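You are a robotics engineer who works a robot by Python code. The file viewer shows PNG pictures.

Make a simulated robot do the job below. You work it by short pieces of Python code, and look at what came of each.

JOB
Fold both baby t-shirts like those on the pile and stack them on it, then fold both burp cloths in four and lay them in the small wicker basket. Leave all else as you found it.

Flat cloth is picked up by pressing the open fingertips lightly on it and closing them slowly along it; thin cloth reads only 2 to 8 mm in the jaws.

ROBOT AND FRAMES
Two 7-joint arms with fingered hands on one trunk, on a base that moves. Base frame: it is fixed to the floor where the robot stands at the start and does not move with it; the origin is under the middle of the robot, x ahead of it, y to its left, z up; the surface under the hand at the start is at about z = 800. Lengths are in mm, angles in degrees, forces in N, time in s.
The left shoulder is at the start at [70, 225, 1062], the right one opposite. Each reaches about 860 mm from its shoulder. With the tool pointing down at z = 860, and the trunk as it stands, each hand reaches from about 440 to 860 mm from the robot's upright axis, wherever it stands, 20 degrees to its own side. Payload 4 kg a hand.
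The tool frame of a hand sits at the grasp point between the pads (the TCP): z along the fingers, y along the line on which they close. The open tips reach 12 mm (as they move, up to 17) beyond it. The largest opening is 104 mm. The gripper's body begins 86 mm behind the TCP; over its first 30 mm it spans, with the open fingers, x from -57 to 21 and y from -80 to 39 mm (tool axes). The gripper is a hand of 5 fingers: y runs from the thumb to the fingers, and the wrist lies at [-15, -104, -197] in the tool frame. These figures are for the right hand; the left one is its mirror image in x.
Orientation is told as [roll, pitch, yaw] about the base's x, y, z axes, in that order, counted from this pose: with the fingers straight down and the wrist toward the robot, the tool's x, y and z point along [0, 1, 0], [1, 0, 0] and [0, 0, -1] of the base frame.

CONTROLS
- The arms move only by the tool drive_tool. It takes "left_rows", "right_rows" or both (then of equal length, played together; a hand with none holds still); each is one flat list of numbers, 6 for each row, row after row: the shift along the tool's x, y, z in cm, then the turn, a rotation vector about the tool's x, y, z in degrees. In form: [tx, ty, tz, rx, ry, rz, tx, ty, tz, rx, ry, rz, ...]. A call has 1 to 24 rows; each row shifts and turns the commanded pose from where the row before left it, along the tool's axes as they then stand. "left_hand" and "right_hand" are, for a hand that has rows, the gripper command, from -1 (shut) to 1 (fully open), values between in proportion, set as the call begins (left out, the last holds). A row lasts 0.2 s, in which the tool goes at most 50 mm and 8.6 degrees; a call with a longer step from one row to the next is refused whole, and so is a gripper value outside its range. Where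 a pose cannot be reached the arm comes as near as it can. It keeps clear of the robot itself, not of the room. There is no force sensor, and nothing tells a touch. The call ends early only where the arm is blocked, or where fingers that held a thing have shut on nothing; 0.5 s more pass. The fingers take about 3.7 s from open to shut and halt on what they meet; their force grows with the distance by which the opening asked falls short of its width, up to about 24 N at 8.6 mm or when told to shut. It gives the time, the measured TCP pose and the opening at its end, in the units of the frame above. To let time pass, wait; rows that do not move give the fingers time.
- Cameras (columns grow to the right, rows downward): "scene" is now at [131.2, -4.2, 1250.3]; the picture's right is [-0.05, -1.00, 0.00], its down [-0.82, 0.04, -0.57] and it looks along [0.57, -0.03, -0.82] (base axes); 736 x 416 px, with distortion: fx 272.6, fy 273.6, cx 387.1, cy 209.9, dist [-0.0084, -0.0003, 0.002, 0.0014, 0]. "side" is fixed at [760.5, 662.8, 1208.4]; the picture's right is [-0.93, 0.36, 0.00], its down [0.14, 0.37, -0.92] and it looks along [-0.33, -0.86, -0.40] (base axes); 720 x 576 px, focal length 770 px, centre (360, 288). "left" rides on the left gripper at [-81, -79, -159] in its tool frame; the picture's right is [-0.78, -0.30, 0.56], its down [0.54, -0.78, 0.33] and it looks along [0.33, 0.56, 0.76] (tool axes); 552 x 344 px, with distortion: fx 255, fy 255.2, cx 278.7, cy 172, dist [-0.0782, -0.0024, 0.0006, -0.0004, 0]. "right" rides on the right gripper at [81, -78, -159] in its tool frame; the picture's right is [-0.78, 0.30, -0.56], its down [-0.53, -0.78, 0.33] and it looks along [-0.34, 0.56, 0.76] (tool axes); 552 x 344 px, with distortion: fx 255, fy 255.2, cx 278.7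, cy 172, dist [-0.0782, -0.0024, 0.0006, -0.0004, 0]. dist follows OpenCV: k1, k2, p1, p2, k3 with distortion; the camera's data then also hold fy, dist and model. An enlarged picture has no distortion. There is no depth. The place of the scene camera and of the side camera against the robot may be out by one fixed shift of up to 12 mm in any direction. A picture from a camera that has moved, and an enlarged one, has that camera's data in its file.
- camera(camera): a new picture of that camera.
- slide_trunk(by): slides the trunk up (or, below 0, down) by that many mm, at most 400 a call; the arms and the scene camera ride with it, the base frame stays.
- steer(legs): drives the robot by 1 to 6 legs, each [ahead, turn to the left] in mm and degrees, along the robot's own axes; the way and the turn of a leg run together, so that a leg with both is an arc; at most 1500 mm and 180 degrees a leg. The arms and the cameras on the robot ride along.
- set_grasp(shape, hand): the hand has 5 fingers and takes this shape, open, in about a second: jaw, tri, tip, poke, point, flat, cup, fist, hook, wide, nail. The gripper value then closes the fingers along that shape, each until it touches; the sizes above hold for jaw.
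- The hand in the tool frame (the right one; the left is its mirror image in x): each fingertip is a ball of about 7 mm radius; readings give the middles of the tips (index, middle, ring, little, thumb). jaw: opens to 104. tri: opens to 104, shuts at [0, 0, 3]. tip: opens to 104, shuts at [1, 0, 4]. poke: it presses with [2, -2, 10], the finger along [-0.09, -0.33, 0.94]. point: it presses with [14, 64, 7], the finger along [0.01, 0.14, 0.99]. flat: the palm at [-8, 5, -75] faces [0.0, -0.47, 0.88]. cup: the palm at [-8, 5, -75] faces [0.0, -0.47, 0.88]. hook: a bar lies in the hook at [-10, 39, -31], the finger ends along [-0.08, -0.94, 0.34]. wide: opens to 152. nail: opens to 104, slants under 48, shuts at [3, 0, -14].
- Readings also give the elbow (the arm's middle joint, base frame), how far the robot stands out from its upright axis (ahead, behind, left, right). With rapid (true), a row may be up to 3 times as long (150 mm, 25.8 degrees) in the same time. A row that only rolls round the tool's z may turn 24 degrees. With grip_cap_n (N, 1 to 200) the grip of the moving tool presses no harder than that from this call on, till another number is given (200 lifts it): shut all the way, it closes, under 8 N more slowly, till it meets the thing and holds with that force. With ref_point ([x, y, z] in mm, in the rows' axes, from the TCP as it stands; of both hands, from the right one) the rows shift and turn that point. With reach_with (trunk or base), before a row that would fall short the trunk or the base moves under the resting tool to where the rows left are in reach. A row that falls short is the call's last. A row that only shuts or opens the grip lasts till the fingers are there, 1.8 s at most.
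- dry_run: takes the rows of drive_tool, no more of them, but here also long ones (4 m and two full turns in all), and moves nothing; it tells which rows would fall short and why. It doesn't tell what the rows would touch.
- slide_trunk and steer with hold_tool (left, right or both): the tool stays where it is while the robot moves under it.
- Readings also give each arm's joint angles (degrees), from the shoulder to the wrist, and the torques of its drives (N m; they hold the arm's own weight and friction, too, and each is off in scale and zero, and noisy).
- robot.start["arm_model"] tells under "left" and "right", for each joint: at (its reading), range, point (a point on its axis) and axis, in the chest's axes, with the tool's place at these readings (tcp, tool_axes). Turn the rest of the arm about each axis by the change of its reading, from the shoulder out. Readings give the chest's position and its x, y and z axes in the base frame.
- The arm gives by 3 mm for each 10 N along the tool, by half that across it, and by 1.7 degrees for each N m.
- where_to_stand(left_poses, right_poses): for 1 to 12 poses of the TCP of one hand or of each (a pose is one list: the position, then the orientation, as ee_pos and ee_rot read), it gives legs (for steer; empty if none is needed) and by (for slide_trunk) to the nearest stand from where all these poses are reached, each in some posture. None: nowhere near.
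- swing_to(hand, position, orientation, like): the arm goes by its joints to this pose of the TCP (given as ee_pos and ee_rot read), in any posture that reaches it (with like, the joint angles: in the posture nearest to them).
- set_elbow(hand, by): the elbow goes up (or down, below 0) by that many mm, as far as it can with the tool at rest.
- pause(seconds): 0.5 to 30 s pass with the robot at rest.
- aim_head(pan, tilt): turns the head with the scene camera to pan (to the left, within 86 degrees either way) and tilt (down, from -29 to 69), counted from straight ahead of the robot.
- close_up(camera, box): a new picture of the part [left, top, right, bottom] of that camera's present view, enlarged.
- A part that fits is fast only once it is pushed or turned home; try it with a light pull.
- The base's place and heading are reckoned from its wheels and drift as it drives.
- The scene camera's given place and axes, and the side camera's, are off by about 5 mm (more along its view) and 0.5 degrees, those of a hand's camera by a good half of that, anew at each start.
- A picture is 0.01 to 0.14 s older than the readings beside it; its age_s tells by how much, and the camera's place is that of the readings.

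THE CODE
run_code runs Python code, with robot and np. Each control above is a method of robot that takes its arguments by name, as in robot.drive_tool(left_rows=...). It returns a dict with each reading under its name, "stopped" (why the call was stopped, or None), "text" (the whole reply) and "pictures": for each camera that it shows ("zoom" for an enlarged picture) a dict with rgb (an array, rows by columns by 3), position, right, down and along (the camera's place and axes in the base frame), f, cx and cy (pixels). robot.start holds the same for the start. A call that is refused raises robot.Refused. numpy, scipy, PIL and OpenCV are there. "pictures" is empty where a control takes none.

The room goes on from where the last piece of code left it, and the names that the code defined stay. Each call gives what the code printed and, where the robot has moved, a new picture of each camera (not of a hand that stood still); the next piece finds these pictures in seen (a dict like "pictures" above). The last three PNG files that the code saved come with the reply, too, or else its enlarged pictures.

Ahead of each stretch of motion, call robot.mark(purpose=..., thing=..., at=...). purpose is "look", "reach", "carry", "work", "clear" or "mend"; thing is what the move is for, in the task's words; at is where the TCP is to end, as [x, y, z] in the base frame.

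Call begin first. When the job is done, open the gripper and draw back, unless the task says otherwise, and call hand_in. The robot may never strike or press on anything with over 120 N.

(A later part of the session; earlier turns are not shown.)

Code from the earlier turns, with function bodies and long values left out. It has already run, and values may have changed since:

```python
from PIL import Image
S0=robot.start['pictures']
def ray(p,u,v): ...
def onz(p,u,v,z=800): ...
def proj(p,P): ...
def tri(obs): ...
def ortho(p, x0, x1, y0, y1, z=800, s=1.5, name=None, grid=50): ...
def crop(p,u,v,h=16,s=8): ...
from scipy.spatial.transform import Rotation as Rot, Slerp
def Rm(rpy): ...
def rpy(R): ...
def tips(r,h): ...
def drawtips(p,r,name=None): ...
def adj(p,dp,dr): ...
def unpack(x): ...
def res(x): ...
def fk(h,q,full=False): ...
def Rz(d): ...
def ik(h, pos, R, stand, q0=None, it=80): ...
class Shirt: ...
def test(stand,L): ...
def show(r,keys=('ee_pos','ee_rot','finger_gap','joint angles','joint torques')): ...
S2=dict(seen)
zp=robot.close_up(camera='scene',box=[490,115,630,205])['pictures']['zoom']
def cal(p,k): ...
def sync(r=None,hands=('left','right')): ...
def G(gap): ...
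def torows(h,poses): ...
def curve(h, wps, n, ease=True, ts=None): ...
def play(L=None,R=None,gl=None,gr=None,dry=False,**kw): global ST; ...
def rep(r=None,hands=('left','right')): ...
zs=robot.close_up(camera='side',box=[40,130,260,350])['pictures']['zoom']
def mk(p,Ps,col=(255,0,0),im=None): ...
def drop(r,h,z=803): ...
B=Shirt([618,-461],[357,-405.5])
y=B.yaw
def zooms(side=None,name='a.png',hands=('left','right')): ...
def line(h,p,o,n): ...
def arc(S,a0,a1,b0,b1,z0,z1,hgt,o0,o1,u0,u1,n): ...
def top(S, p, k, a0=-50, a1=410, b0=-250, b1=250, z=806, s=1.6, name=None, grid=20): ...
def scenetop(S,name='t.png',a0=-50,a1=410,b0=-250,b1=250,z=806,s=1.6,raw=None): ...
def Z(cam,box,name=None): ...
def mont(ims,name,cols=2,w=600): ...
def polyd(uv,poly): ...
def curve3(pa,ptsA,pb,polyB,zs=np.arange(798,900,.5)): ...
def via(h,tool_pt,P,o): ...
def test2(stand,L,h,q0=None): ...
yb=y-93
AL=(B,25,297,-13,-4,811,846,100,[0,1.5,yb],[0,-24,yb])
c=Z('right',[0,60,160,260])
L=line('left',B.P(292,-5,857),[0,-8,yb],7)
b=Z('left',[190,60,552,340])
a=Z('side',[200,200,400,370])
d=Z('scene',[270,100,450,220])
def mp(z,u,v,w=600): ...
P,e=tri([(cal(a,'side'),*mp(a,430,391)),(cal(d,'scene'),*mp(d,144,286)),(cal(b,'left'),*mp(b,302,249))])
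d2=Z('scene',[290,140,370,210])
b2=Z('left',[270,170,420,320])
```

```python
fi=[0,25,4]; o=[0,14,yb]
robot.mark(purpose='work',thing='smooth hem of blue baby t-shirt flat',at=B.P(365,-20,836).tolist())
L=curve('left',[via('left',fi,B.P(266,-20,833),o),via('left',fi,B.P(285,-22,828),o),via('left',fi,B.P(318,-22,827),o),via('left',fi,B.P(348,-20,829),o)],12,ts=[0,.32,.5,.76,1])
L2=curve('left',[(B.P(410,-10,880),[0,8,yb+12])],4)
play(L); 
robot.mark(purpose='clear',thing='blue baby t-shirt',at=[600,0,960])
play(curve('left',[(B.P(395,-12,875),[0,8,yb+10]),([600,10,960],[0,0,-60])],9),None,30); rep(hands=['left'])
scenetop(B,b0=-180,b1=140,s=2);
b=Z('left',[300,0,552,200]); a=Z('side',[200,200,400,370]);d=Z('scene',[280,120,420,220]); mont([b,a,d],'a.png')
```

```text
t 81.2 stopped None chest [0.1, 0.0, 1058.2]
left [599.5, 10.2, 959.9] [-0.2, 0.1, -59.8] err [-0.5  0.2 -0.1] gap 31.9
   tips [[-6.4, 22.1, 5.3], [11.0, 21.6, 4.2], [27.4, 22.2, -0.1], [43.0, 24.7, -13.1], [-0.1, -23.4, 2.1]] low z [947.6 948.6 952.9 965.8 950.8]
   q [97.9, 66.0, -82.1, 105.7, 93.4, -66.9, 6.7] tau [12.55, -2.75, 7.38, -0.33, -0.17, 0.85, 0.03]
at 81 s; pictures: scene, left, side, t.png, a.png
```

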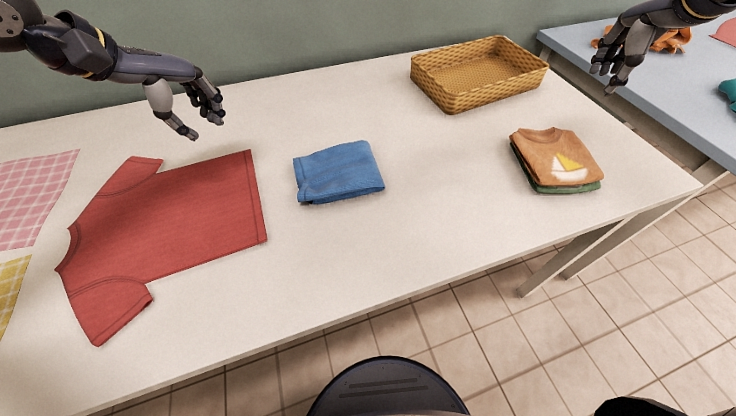

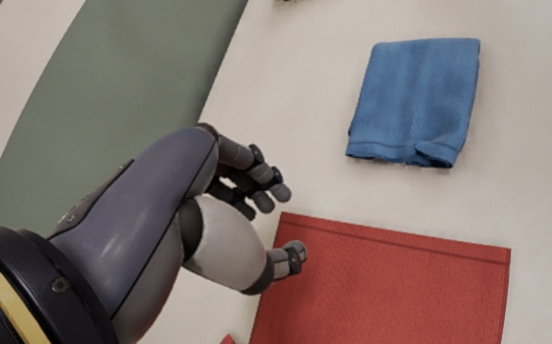

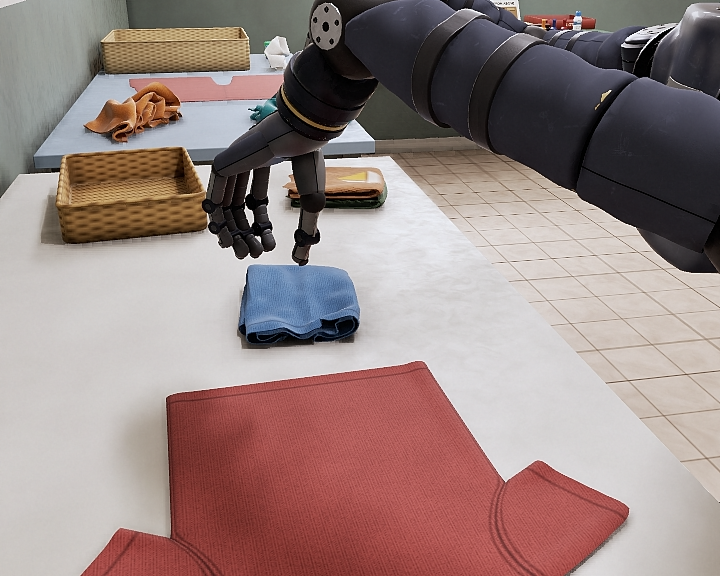

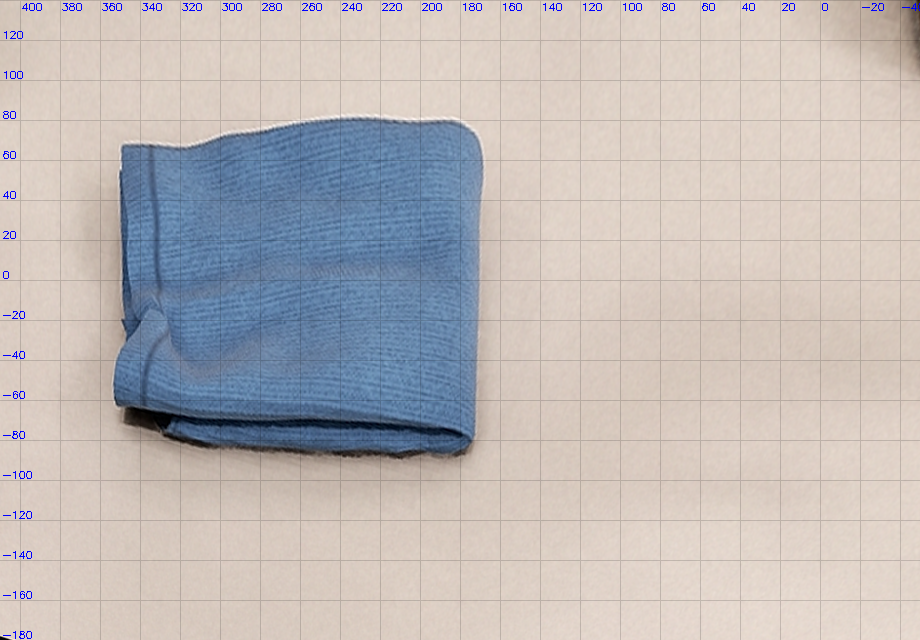

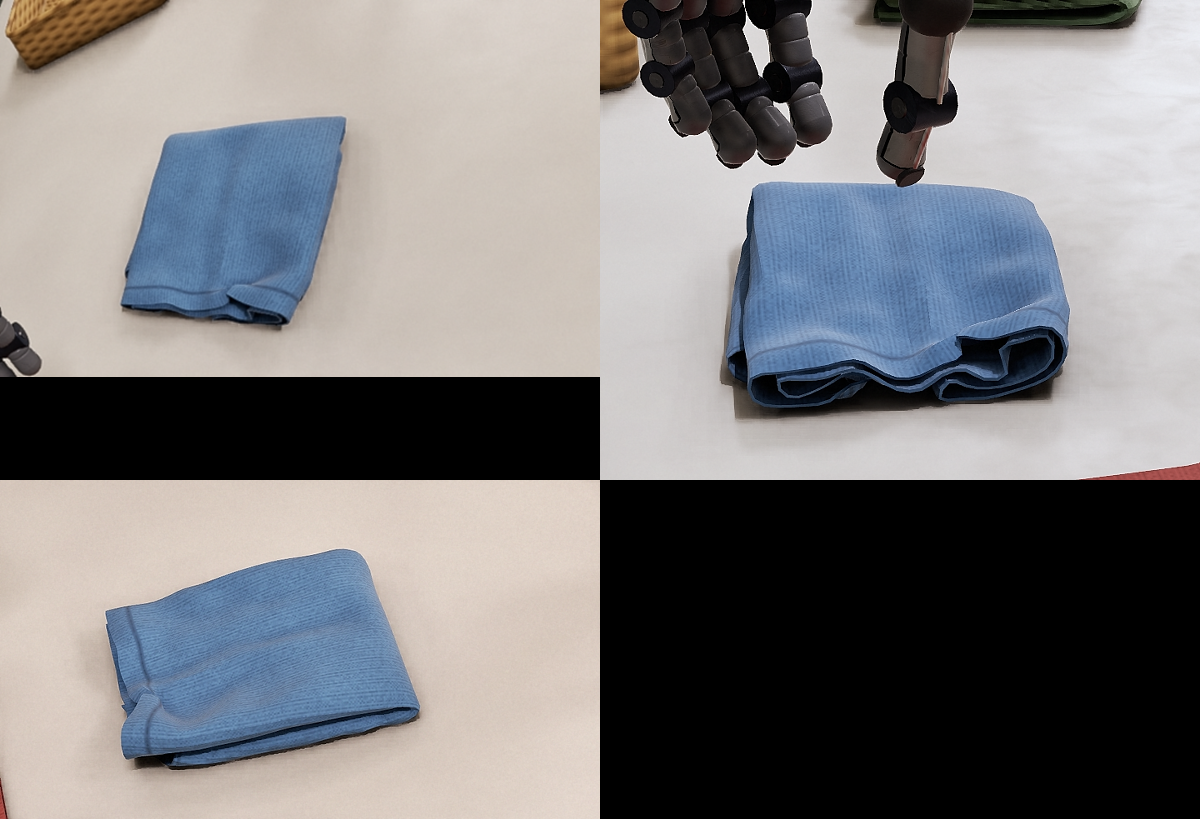

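```python
yb=y-92; fi=[0,22,4]; o=[0,14,yb]
robot.mark(purpose='reach',thing='folded blue baby t-shirt',at=B.P(187,-9,819).tolist())
R=curve('right',[([430,-450,960],[0,5,-72]),via('right',fi,B.P(160,-9,860),o),via('right',fi,B.P(164,-9,835),o)],18,ts=[0,.42,.85,1])
print(play(None,R,dry=True))
play(None,R,None,30); rep(hands=['right'])
b=Z('right',[100,100,360,320]); a=Z('side',[200,180,400,370]);d=Z('scene',[280,100,440,220]); c=Z('left',[330,0,530,180]); mont([b,a,d,c],'a.png')
top(B,seen['right'],'right',a0=100,a1=400,b0=-140,b1=120,z=813,s=2,name='t.png');
```

```text
Traceback (most recent call last):
  File "code40", line 4, in <module>
    print(play(None,R,dry=True))
          ~~~~^^^^^^^^^^^^^^^^^
  File "code10", line 36, in play
    assert np.linalg.norm(rr[:,:3],axis=1).max()<=5 and np.linalg.norm(rr[:,3:],axis=1).max()<=8.6,(h,np.linalg.norm(rr[:,:3],axis=1).max(),np.linalg.norm(rr[:,3:],axis=1).max())
           ^^^^^^^^^^^^^^^^^^^^^^^^^^^^^^^^^^^^^^^^^^^^^^^^^^^^^^^^^^^^^^^^^^^^^^^^^^^^^^^^^^^^^^^
AssertionError: ('right', np.float64(5.073536191729962), np.float64(7.707734859906083))
at 81 s; pictures: none, as the robot has not moved
```

```python
_curve=curve
def curve(h,wps,n,ease=True,ts=None):
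    while True:
        c=_curve(h,wps,n,ease,ts); rr=np.array(torows(h,c)).reshape(-1,6)
        if np.linalg.norm(rr[:,:3],axis=1).max()<=4.8 and np.linalg.norm(rr[:,3:],axis=1).max()<=8.2: return c
        n+=1
R=curve('right',[([430,-450,960],[0,5,-72]),via('right',fi,B.P(160,-9,860),o),via('right',fi,B.P(164,-9,835),o)],18,ts=[0,.44,.87,1])
print(play(None,R,dry=True))
play(None,R,None,30); rep(hands=['right'])
b=Z('right',[100,100,360,320]); a=Z('side',[200,180,400,370]);d=Z('scene',[280,100,440,220]); c=Z('left',[330,0,530,180]); mont([b,a,d,c],'a.png')
top(B,seen['right'],'right',a0=100,a1=400,b0=-140,b1=120,z=813,s=2,name='t.png');
```

```text
every row is in reach
right fingertips at the last pose, as now bent (base frame): [[516.0, -282.0, 832.0], [499.0, -278.0, 832.0], [483.0, -275.0, 836.0], [468.0, -276.0, 847.0], [525.0, -220.0, 849.0]]
t 85.5 stopped None chest [0.2, 0.0, 1058.1]
right [516.8, -251.4, 844.0] [0.1, 14.0, -103.8] err [-0.9 -0.2 -0.2] gap 29.3
   tips [[6.5, 22.4, 3.8], [-11.6, 21.9, 3.7], [-26.9, 21.4, 0.0], [-43.2, 24.9, -12.2], [1.1, -23.0, 2.5]] low z [827.9 828.1 831.8 842.7 840.1]
   q [99.7, 3.2, -104.9, 69.7, -89.8, 98.5, -37.3] tau [18.32, 0.39, 6.35, -1.89, -0.43, 0.35, -0.11]
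at 85 s; pictures: scene, right, side, a.png, t.png
```

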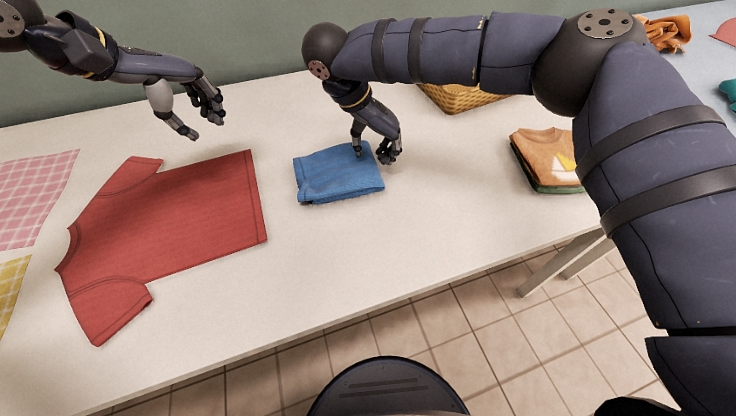

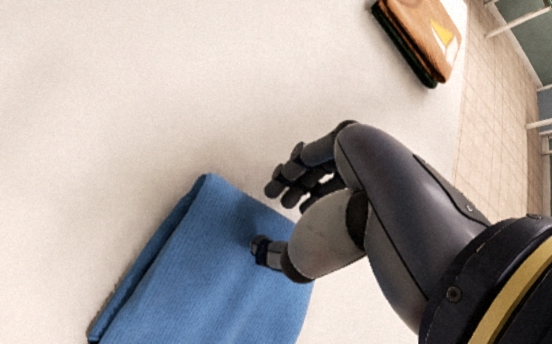

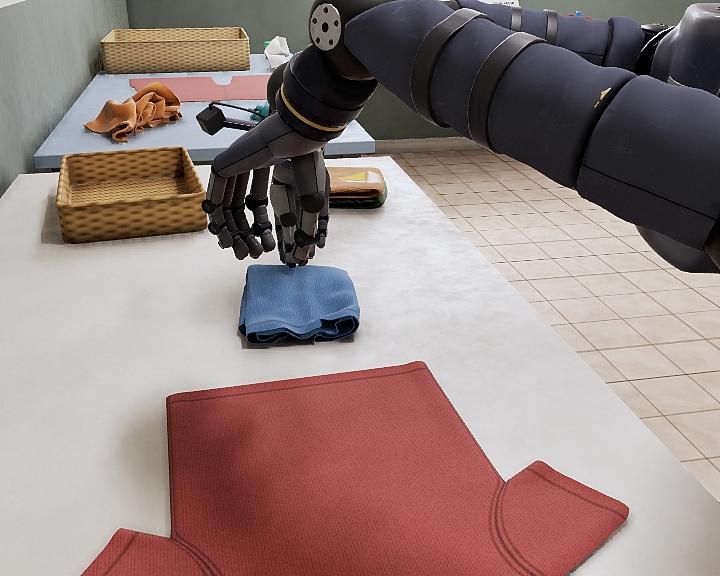

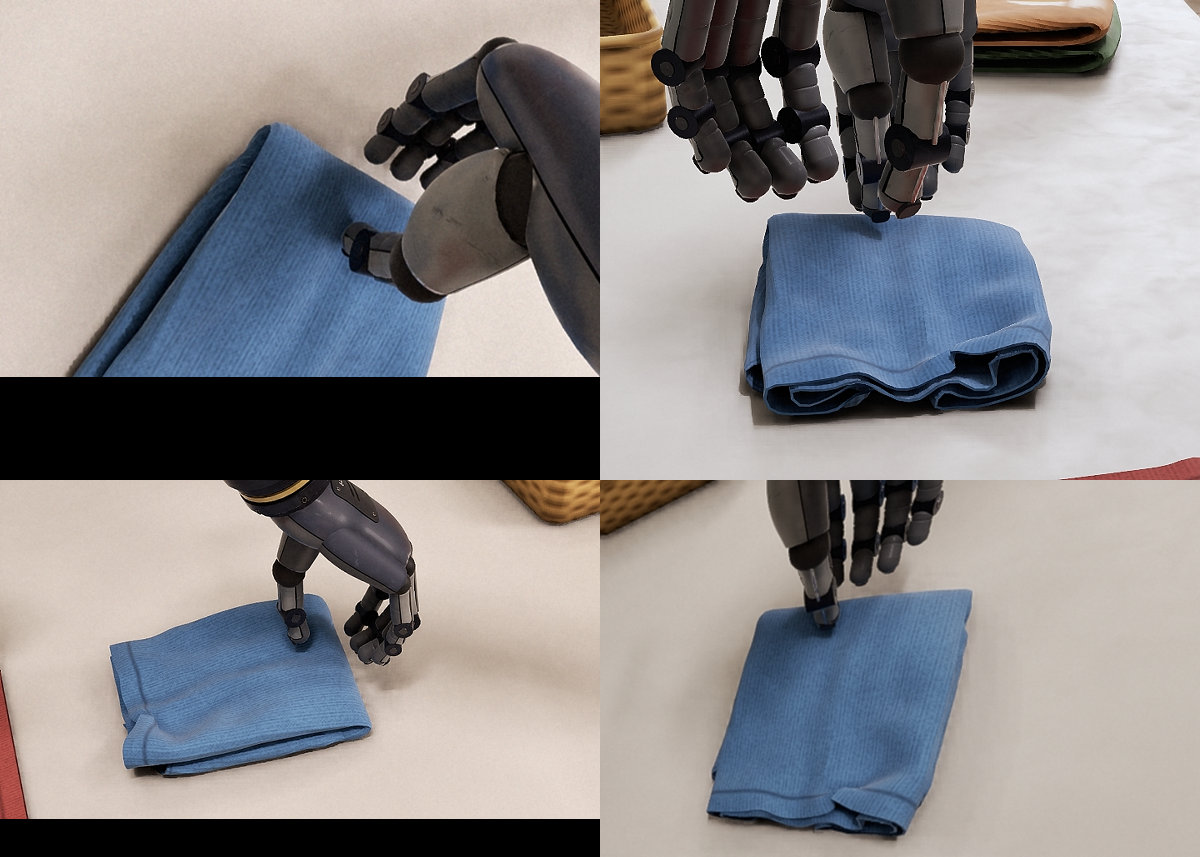

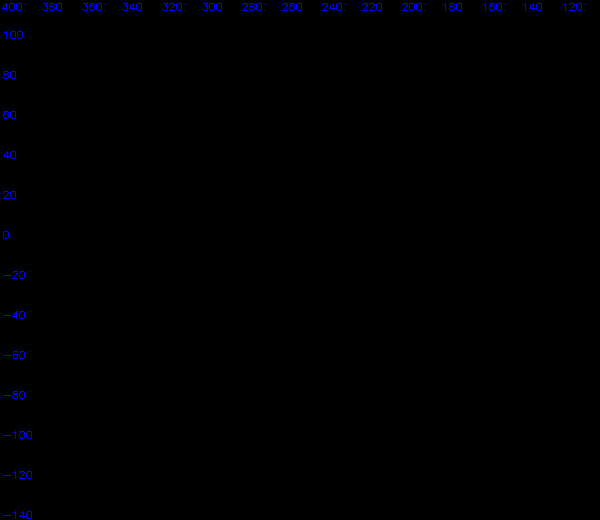

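```python
play(None,curve('right',[via('right',fi,B.P(166,-11,809.5),o)],5)); rep(hands=['right'])
d0=Z('scene',[320,120,420,210])
robot.mark(purpose='carry',thing='folded blue baby t-shirt',at=[255,-563,872])
R=line('right',B.P(194,-11,815),[0,10,yb],6)
play(None,R+R[-1:]*3,None,0,grip_cap_n=14); rep(hands=['right'])
d1=Z('scene',[320,120,420,210]); b1=Z('right',[100,100,360,320])
play(None,curve('right',[(B.P(202,-11,865),[0,2,yb])],6)); rep(hands=['right'])
b=Z('right',[100,100,360,320]); d=Z('scene',[280,100,440,220]); mont([d0,d1,b1,b,d,Z('side',[200,180,400,370])],'a.png')
```

```text
t 86.8 stopped None chest [0.3, 0.1, 1058.1]
right [515.6, -248.5, 818.7] [0.1, 14.0, -103.8] err [-0.6  0.3 -0. ] gap 29.3
   tips [[6.5, 22.4, 3.8], [-11.6, 21.9, 3.7], [-26.9, 21.4, 0.0], [-43.2, 24.9, -12.2], [1.1, -23.0, 2.5]] low z [802.6 802.8 806.5 817.4 814.8]
   q [97.4, 2.8, -106.0, 69.9, -91.2, 96.6, -36.1] tau [18.39, 1.08, 6.04, -1.01, -0.44, 0.32, -0.05]
t 88.9 stopped None chest [-0.0, 0.2, 1058.1]
right [516.9, -241.6, 816.9] [0.2, 10.1, -103.7] err [-0.2 -0.4  1.9] gap 0.0
   tips [[3.2, 4.3, 4.1], [-11.3, 3.3, 4.7], [-28.0, 0.1, 0.0], [-43.3, 1.9, -12.6], [-0.8, -12.1, 5.0]] low z [805.1 804.7 809.8 821.8 807.1]
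   q [97.4, -0.6, -107.4, 67.5, -91.9, 98.7, -35.4] tau [16.04, -0.16, 4.94, -1.2, -0.07, 0.34, -0.13]
t 90.5 stopped None chest [0.3, 0.3, 1058.1]
right [518.0, -233.5, 864.4] [0.1, 1.8, -104.0] err [-0.8 -0.1 -0.6] gap 0.0
   tips [[3.3, 5.1, 5.1], [-11.3, 3.3, 4.7], [-27.5, 0.1, -0.3], [-43.3, 1.9, -12.6], [-1.5, -11.9, 4.4]] low z [852.1 852.6 857.6 869.9 853.4]
   q [98.2, -5.8, -102.0, 62.6, -97.4, 111.3, -37.2] tau [18.25, 0.72, 5.52, -1.52, -0.57, 0.57, -0.02]
at 91 s; pictures: scene, right, side, a.png
```

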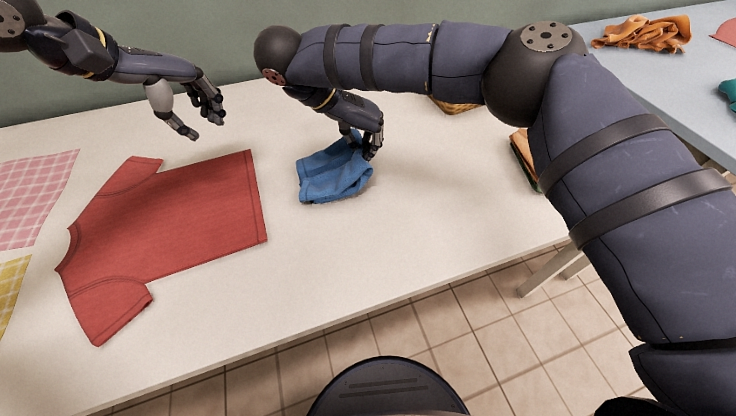

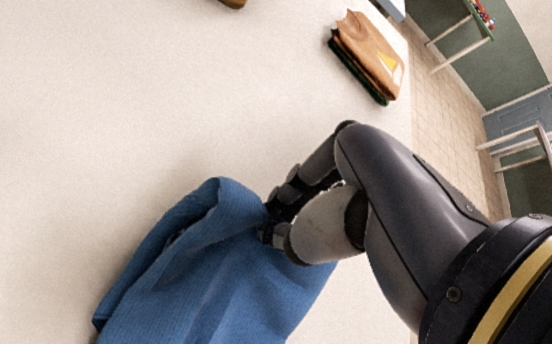

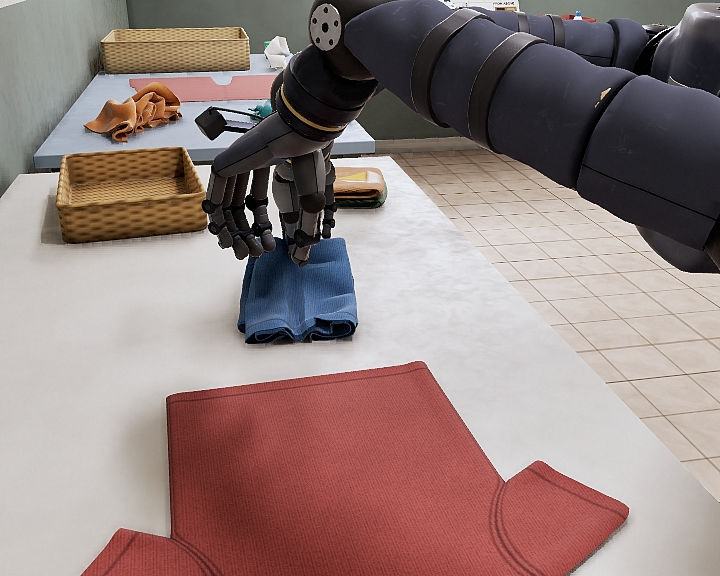

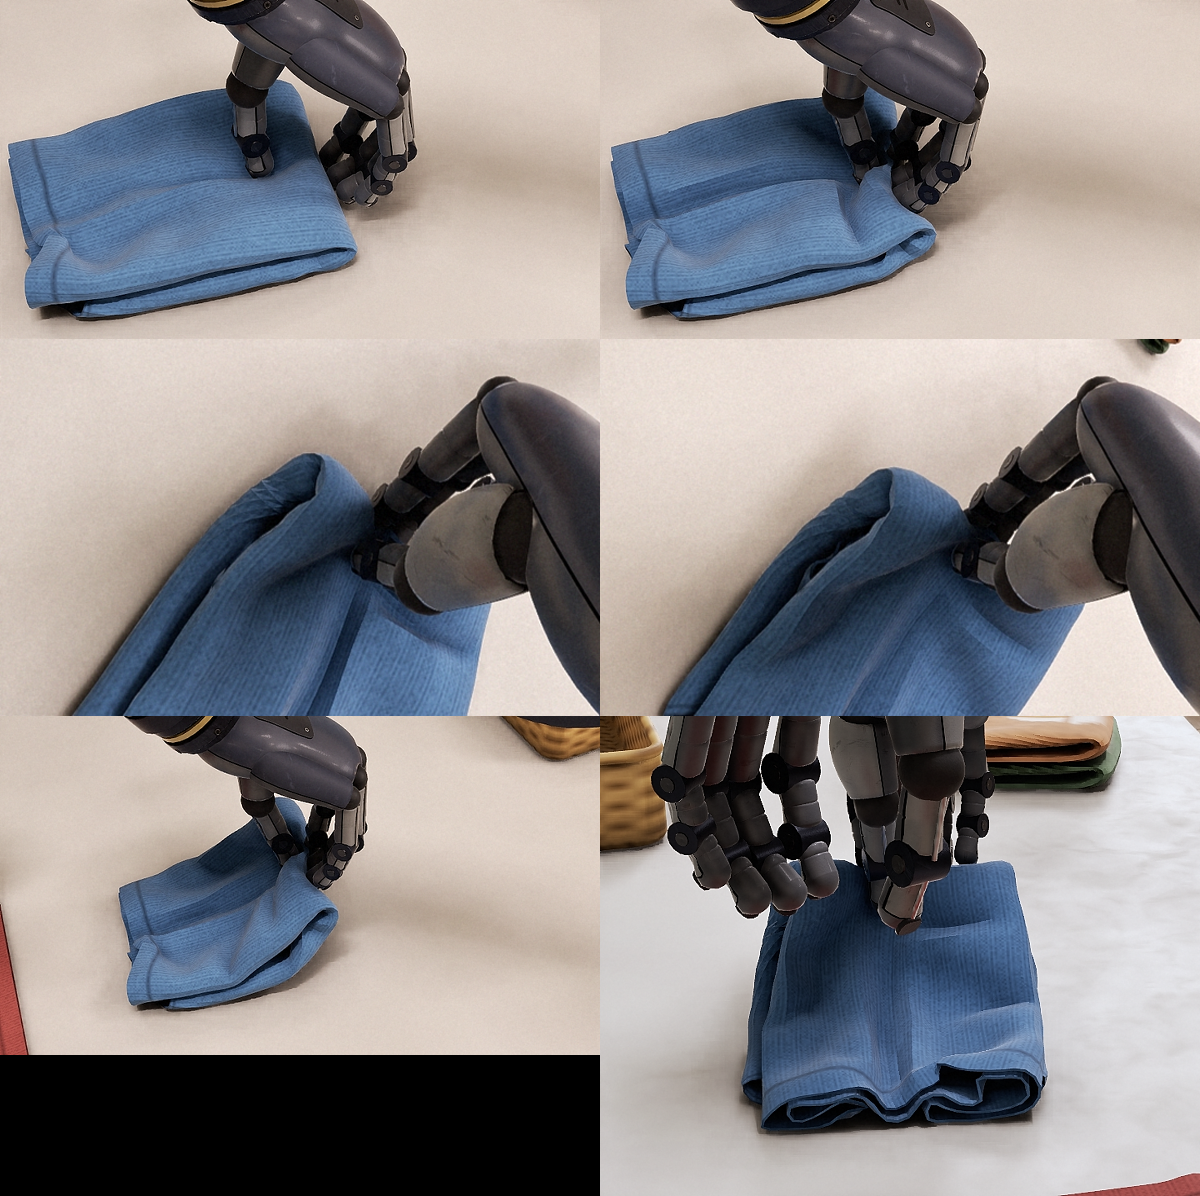

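```python
R=curve('right',[(B.P(206,-11,930),[0,5,yb+3]),(B.P(195,-14,995),[0,4,yb+12]),([455,-380,1040],[0,0,-62]),([405,-500,1050],[0,-6,-36])],24,ts=[0,.2,.4,.72,1])
print(len(R),play(None,R,dry=True))
play(None,R); rep(hands=['right'])
b=Z('right',[60,100,400,344]); d=Z('scene',[440,0,700,220]); mont([b,d,Z('side',[220,20,440,240])],'a.png')
```

```text
24 every row is in reach
right fingertips at the last pose, as now bent (base frame): [[411.0, -501.0, 1045.0], [401.0, -511.0, 1046.0], [389.0, -522.0, 1050.0], [380.0, -535.0, 1063.0], [394.0, -495.0, 1045.0]]
t 95.8 stopped None chest [0.1, -0.2, 1058.4]
right [404.3, -500.6, 1049.9] [0.1, -5.9, -36.2] err [-0.7 -0.6 -0.1] gap 0.0
   tips [[2.4, 6.0, 5.6], [-11.2, 1.0, 3.4], [-27.5, 0.1, -0.3], [-43.3, 1.9, -12.6], [2.3, -9.9, 4.1]] low z [1038.  1039.6 1043.2 1055.6 1037.8]
   q [125.3, 55.5, -103.8, 104.1, -103.8, 77.8, -120.1] tau [13.02, -5.41, 7.52, -2.41, -0.91, -0.57, -0.07]
at 97 s; pictures: scene, right, side, a.png
```

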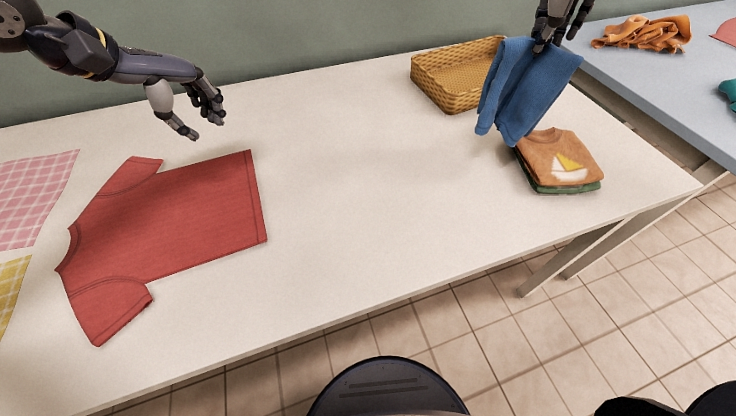

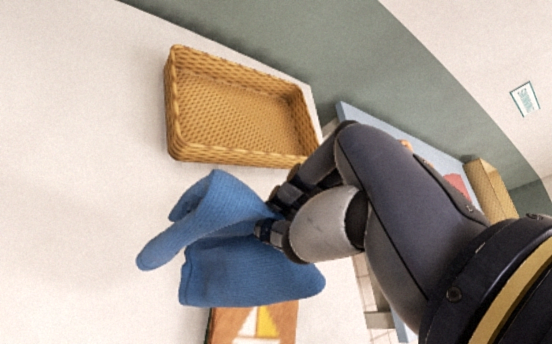

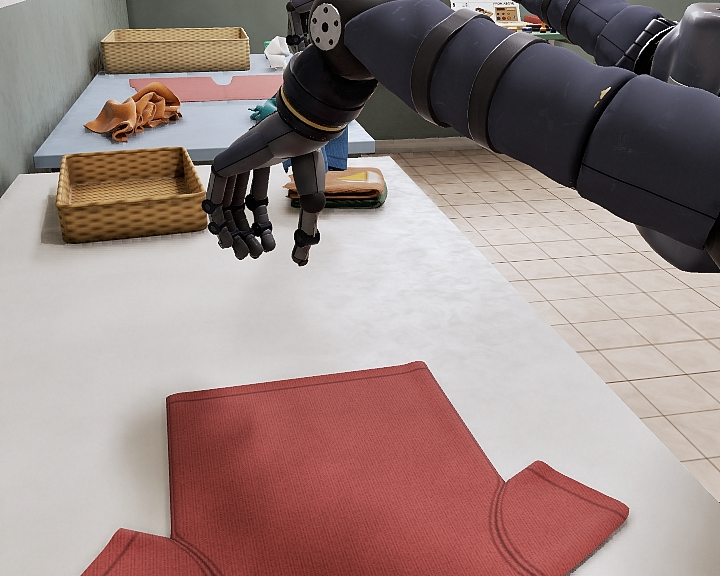

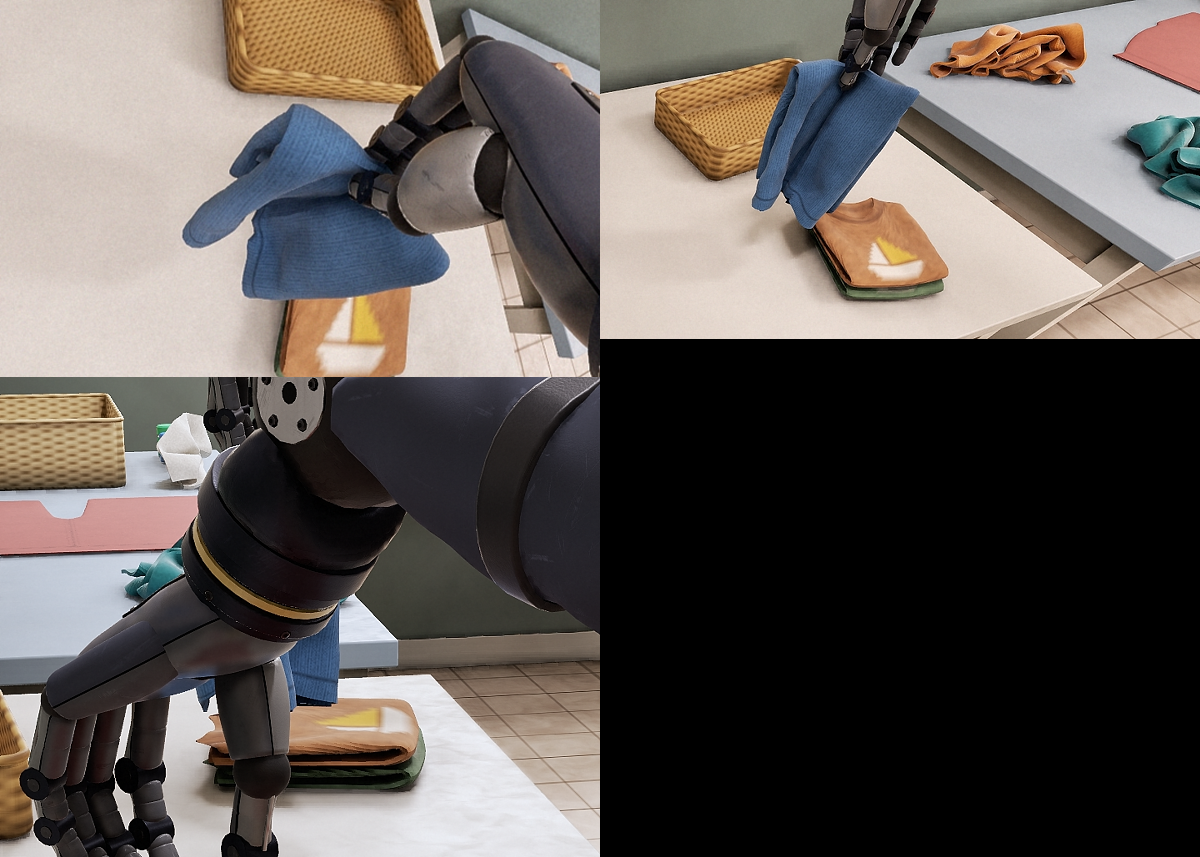

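```python
cb=cal(b,'right');cd=cal(d,'scene')
for n,p,q in [('botL',(188,244),(158,209)),('botR',(245,296),(208,228)),('topL',(296,105),(197,64)),('topR',(448,268),(319,92))]:
    P,e=tri([(cb,*mp(b,*p)),(cd,*mp(d,*q))]);print(n,P.round(0),e)
# pile from the earlier right-hand picture and the scene picture
cz=cal(zp,'scene'); czs=cal(zs,'side')
print(tri([(cz,177,69),(czs,42,703-416)]),tri([(cz,334,63),(czs,80,633-416)]))
print(tri([(cz,351,181),(czs,376,650-416)]))
PL=Shirt([1,0],[0,0]); PL.H=np.array([318.,-592.]); PL.yaw=-24; PL.b=np.array([np.cos(np.radians(-24)),np.sin(np.radians(-24))]); PL.a=np.array([-PL.b[1],PL.b[0]])
top(PL,zp,'scene',a0=-120,a1=120,b0=-120,b1=120,z=838,s=2.5,name='t.png');
```

```text
botL [ 403. -435.  899.] [2.0, 2.0]
botR [ 353. -474.  888.] [1.1, 1.1]
topL [ 442. -464. 1049.] [1.8, 1.8]
topR [ 343. -538. 1044.] [0.9, 0.9]
(array([  804.88052455, -1154.63682173,   506.66408417]), [121.8, 121.8]) (array([  753.63379163, -1315.17779568,   508.13643784]), [140.8, 140.8])
(array([  540.73560054, -1058.27333096,   575.45873082]), [94.1, 94.1])
at 97 s; pictures: t.png
```

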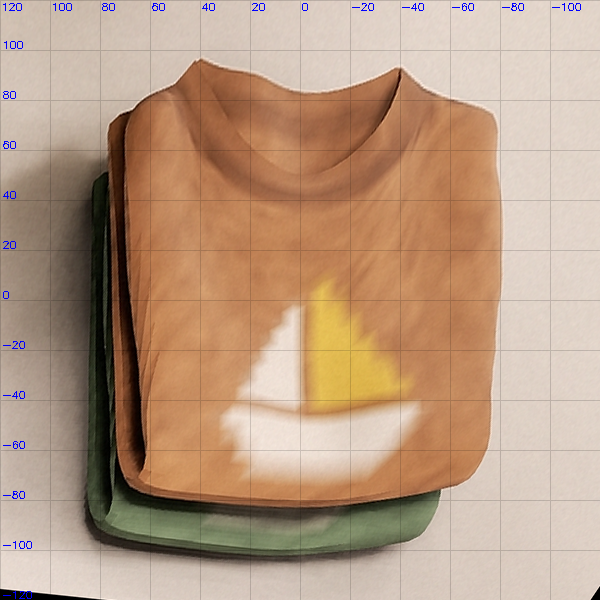

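```python
cs=cal(S2['side'],'side')
for n,p,q in [('collarL',(177,69),(282,187.3)),('collarR',(334,63),(288.3,175.7)),('sail',(351,181),(337.7,178.5))]:
    P,e=tri([(cz,*p),(cs,*q)]);print(n,P.round(0),PL.ab(P).round(0),e)
for n,P in [('botL',[403,-435]),('botR',[353,-474]),('topL',[442,-464]),('topR',[343,-538]),('tcp',[404.3,-500.6])]: print(n,PL.ab(P).round(0))
```

```text
collarL [ 429. -607.  829.] [ 32. 108.] [0.4, 0.4]
collarR [ 394. -688.  825.] [-56. 109.] [0.8, 0.8]
sail [ 324. -612.  833.] [-16.  14.] [0.3, 0.3]
botL [178.  14.]
botR [122. -16.]
topL [167.  61.]
topR [59.  1.]
tcp [119.  42.]
at 97 s; pictures: none, as the robot has not moved
```

```python
def handcam(h,pos,rot):
    p0=S0[h]; Ra=Rm(robot.start[h+'_ee_rot']); ta=np.array(robot.start[h+'_ee_pos']); Rb=Rm(rot); M=Rb@Ra.T
    q=dict(p0); q['position']=np.array(pos)+M@(p0['position']-ta)
    for k in('right','down','along'): q[k]=M@p0[k]
    return cal(q,h)
ch=handcam('right',[329.7,-610.9,999.5],[0,0,-40.1])
for n,p,q in [('collarL',(177,69),(178,171.5)),('collarR',(334,63),(237,189.5)),('sail',(351,181),(200,246)),('cornerFR',(420,82),(254,207))]:
    P,e=tri([(cz,*p),(ch,*q)]);print(n,P.round(0),PL.ab(P).round(0),e)
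print([PL.ab(onz(ch,*q,828)).round(0) for q in [(120,314),(180,324),(238,319),(151,180),(255,207),(135,250),(248,265)]])
```

```text
collarL [ 426. -601.  833.] [ 36. 103.] [0.5, 0.5]
collarR [ 392. -683.  827.] [-53. 105.] [0.1, 0.1]
sail [ 325. -609.  834.] [-13.  13.] [1.5, 1.5]
cornerFR [ 359. -703.  831.] [-85.  83.] [1.9, 1.9]
[array([ 59., -69.]), array([ -6., -75.]), array([-79., -68.]), array([65., 83.]), array([-86.,  85.]), array([60., -2.]), array([-85.,   0.])]
at 97 s; pictures: none, as the robot has not moved
```

```python
PL.H=PL.H-10*PL.a+15*PL.b   # now the pile's middle: a +-73, b -89..+89
yp=-24
W1=[(PL.P(40,105,1035),[0,-14,-26]),(PL.P(2,112,1008),[0,-20,yp]),(PL.P(2,78,994),[0,-22,yp]),(PL.P(2,38,982),[0,-24,yp])]
W2=[(PL.P(2,2,967),[0,-26,yp]),(PL.P(2,-30,943),[0,-28,yp]),(PL.P(2,-55,912),[0,-31,yp]),(PL.P(2,-72,878),[0,-33,yp]),(PL.P(2,-79,858),[0,-35,yp])]
print(play(None,curve('right',W1+W2,22),dry=True))
```

```text
every row is in reach
right fingertips at the last pose, as now bent (base frame): [[264.0, -574.0, 858.0], [255.0, -585.0, 856.0], [245.0, -598.0, 858.0], [233.0, -611.0, 870.0], [251.0, -569.0, 849.0]]
at 97 s; pictures: scene, side
```

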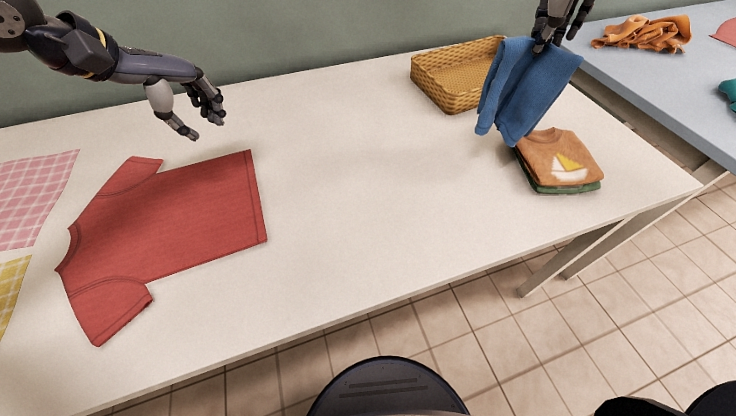

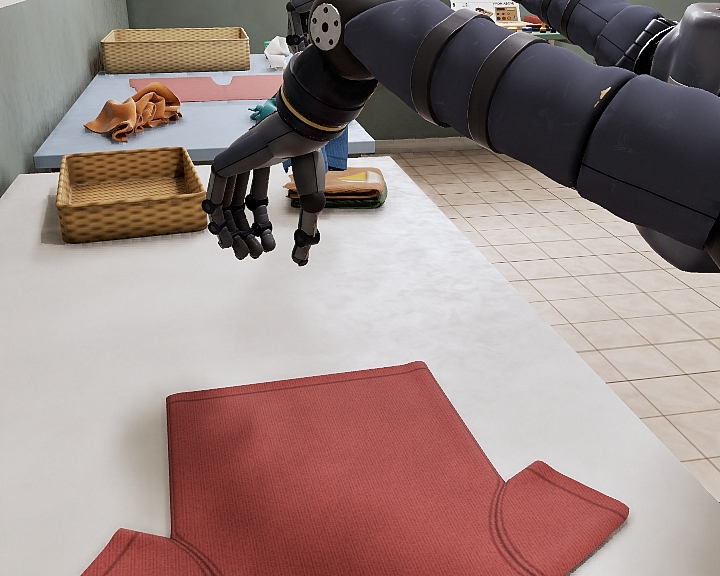

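```python
def ori(yaw,pitch,twist=0): return list(Rot.from_euler('ZYZ',[yaw,pitch,twist],degrees=True).as_euler('xyz',degrees=True))
W1=[(PL.P(45,100,1035),ori(yp,-14,3)),(PL.P(3,108,1008),ori(yp,-20,12)),(PL.P(3,76,994),ori(yp,-22,13)),(PL.P(3,38,982),ori(yp,-24,13))]
W2=[(PL.P(3,2,967),ori(yp,-26,12)),(PL.P(3,-30,943),ori(yp,-28,10)),(PL.P(3,-55,912),ori(yp,-31,8)),(PL.P(3,-72,878),ori(yp,-33,6)),(PL.P(3,-79,858),ori(yp,-35,5))]
t=play(None,curve('right',W1+W2,22),dry=True); print(t)
if t.startswith('every'):
    play(None,curve('right',W1,14)); rep(hands=['right'])
    b=Z('right',[60,60,400,344]); d=Z('scene',[460,40,680,220]); mont([b,d,Z('side',[250,100,410,230])],'a.png')
```

```text
every row is in reach
right fingertips at the last pose, as now bent (base frame): [[264.0, -573.0, 857.0], [256.0, -585.0, 857.0], [247.0, -598.0, 860.0], [236.0, -611.0, 872.0], [251.0, -569.0, 849.0]]
t 100.0 stopped None chest [0.3, -0.1, 1057.7]
right [363.8, -620.0, 982.0] [-5.5, -23.2, -9.7] err [ 0.2 -0.   0. ] gap 0.0
   tips [[2.7, 7.8, 5.4], [-10.8, 2.1, 2.3], [-27.5, 0.1, -0.3], [-43.3, 1.9, -12.6], [2.9, -9.6, 3.1]] low z [972.9 974.7 977.7 991.1 968.1]
   q [112.0, 81.7, -102.9, 104.5, -101.8, 39.1, -166.4] tau [10.31, -5.22, 8.56, -0.91, -0.24, -0.93, -0.12]
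at 102 s; pictures: scene, right, side, a.png
```

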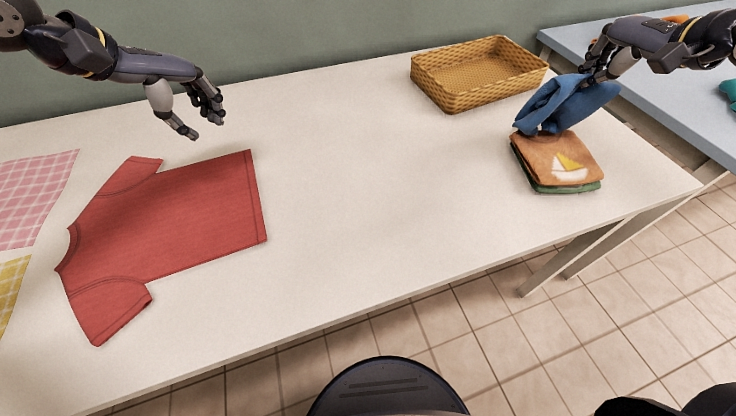

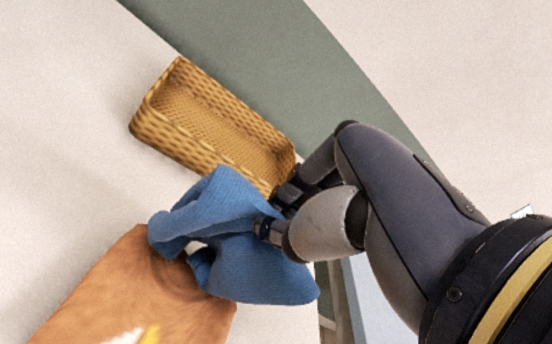

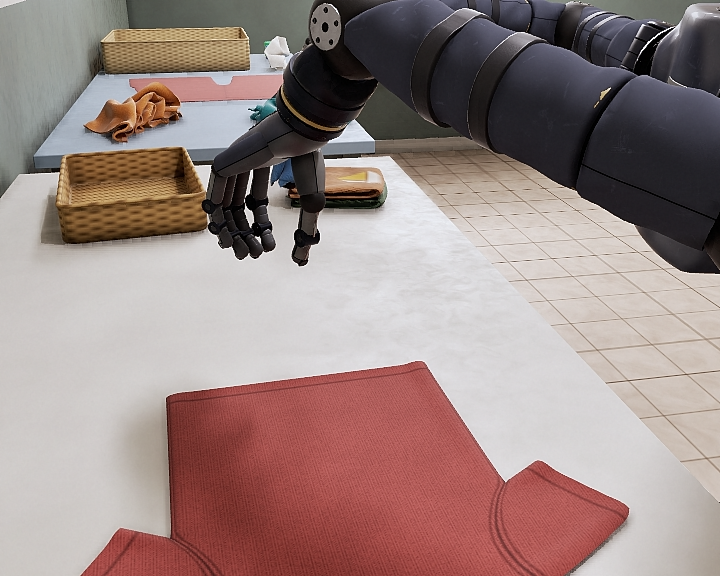

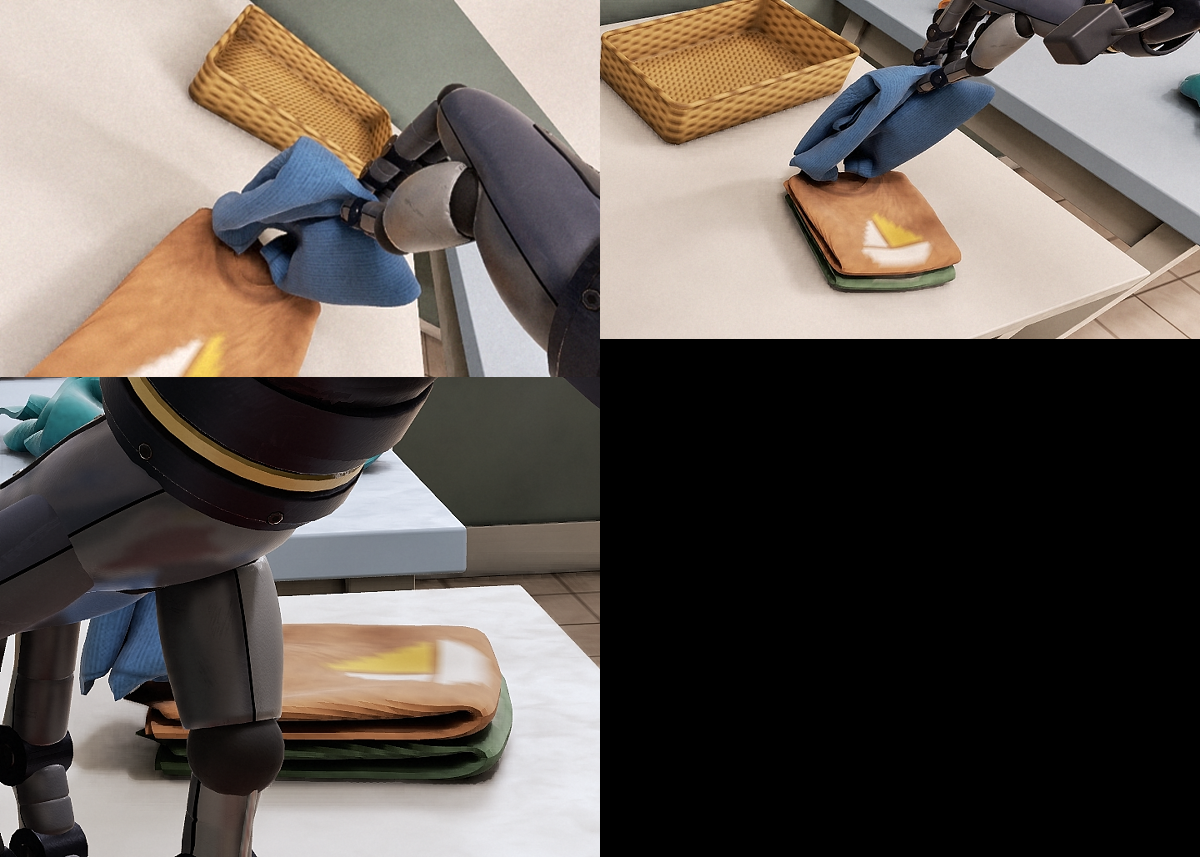

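```python
play(None,curve('right',W2,14)); rep(hands=['right'])
b=Z('right',[60,60,400,344]); d=Z('scene',[480,90,660,230]); mont([b,d,Z('side',[250,120,410,250])],'a.png')
```

```text
t 106.4 stopped None chest [0.1, 0.3, 1057.8]
right [256.7, -572.5, 858.7] [-3.9, -34.9, -17.6] err [ 0.  -0.1  0.7] gap 0.0
   tips [[2.7, 7.8, 5.4], [-10.8, 2.1, 2.3], [-27.5, 0.1, -0.3], [-43.3, 1.9, -12.6], [2.3, -9.2, 3.7]] low z [851.6 851.6 853.5 865.5 843.3]
   q [118.6, 110.2, -132.5, 128.8, -161.7, 22.0, -124.9] tau [2.7, -6.19, 5.7, 1.37, -0.32, -0.2, -0.05]
at 106 s; pictures: scene, right, side, a.png
```

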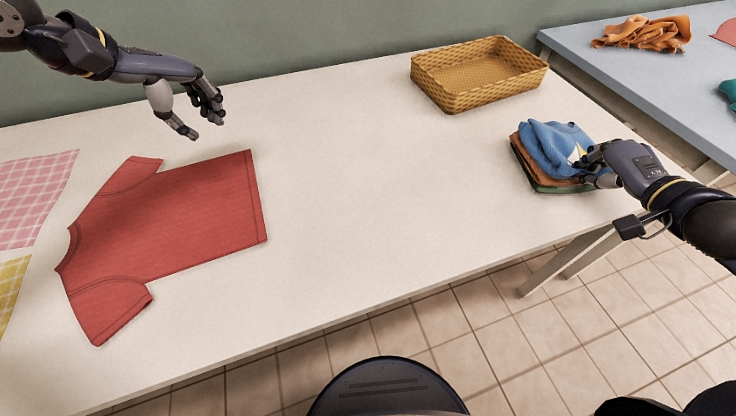

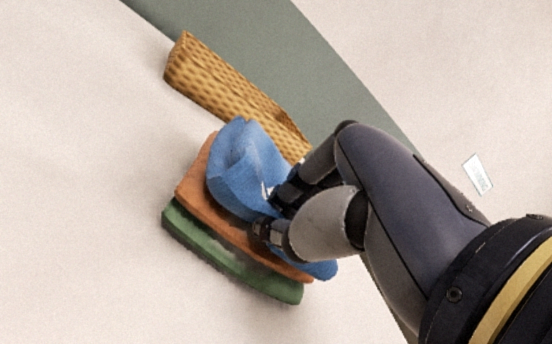

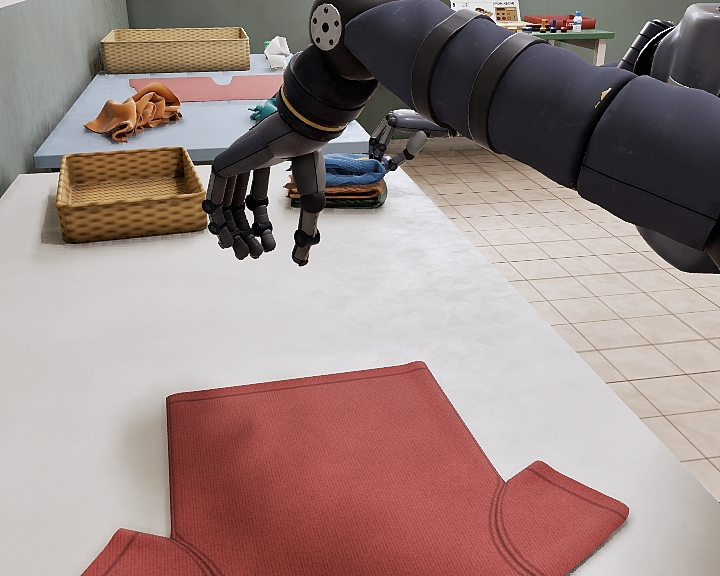

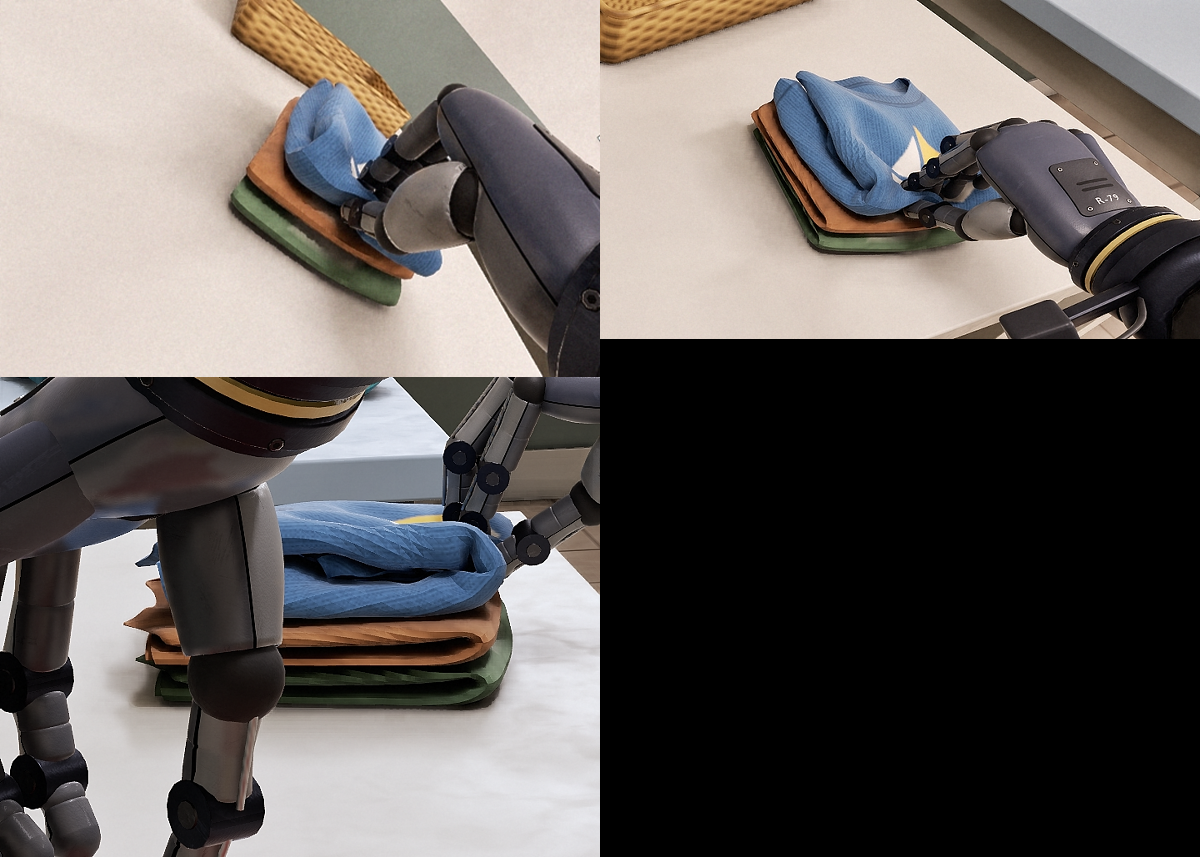

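```python
a1=top(PL,d,'scene',a0=-130,a1=130,b0=-130,b1=130,z=858,s=2.2); a2=top(PL,d,'scene',a0=-130,a1=130,b0=-130,b1=130,z=833,s=2.2)
Image.fromarray(np.hstack([a1,a2])).save('t.png')
P,e=tri([(cal(b,'right'),*mp(b,442,262)),(cal(d,'scene'),*mp(d,398,197))]);print(PL.ab(P),P[2],e)
P,e=tri([(cal(b,'right'),*mp(b,287,152)),(cal(d,'scene'),*mp(d,258,192))]);print(PL.ab(P),P[2],e)
```

```text
[-64.90260116 -86.14772031] 858.2003811258379 [3.8, 3.8]
[ 55.13874719 -73.69778544] 856.5703358908253 [5.4, 5.4]
at 106 s; pictures: t.png
```

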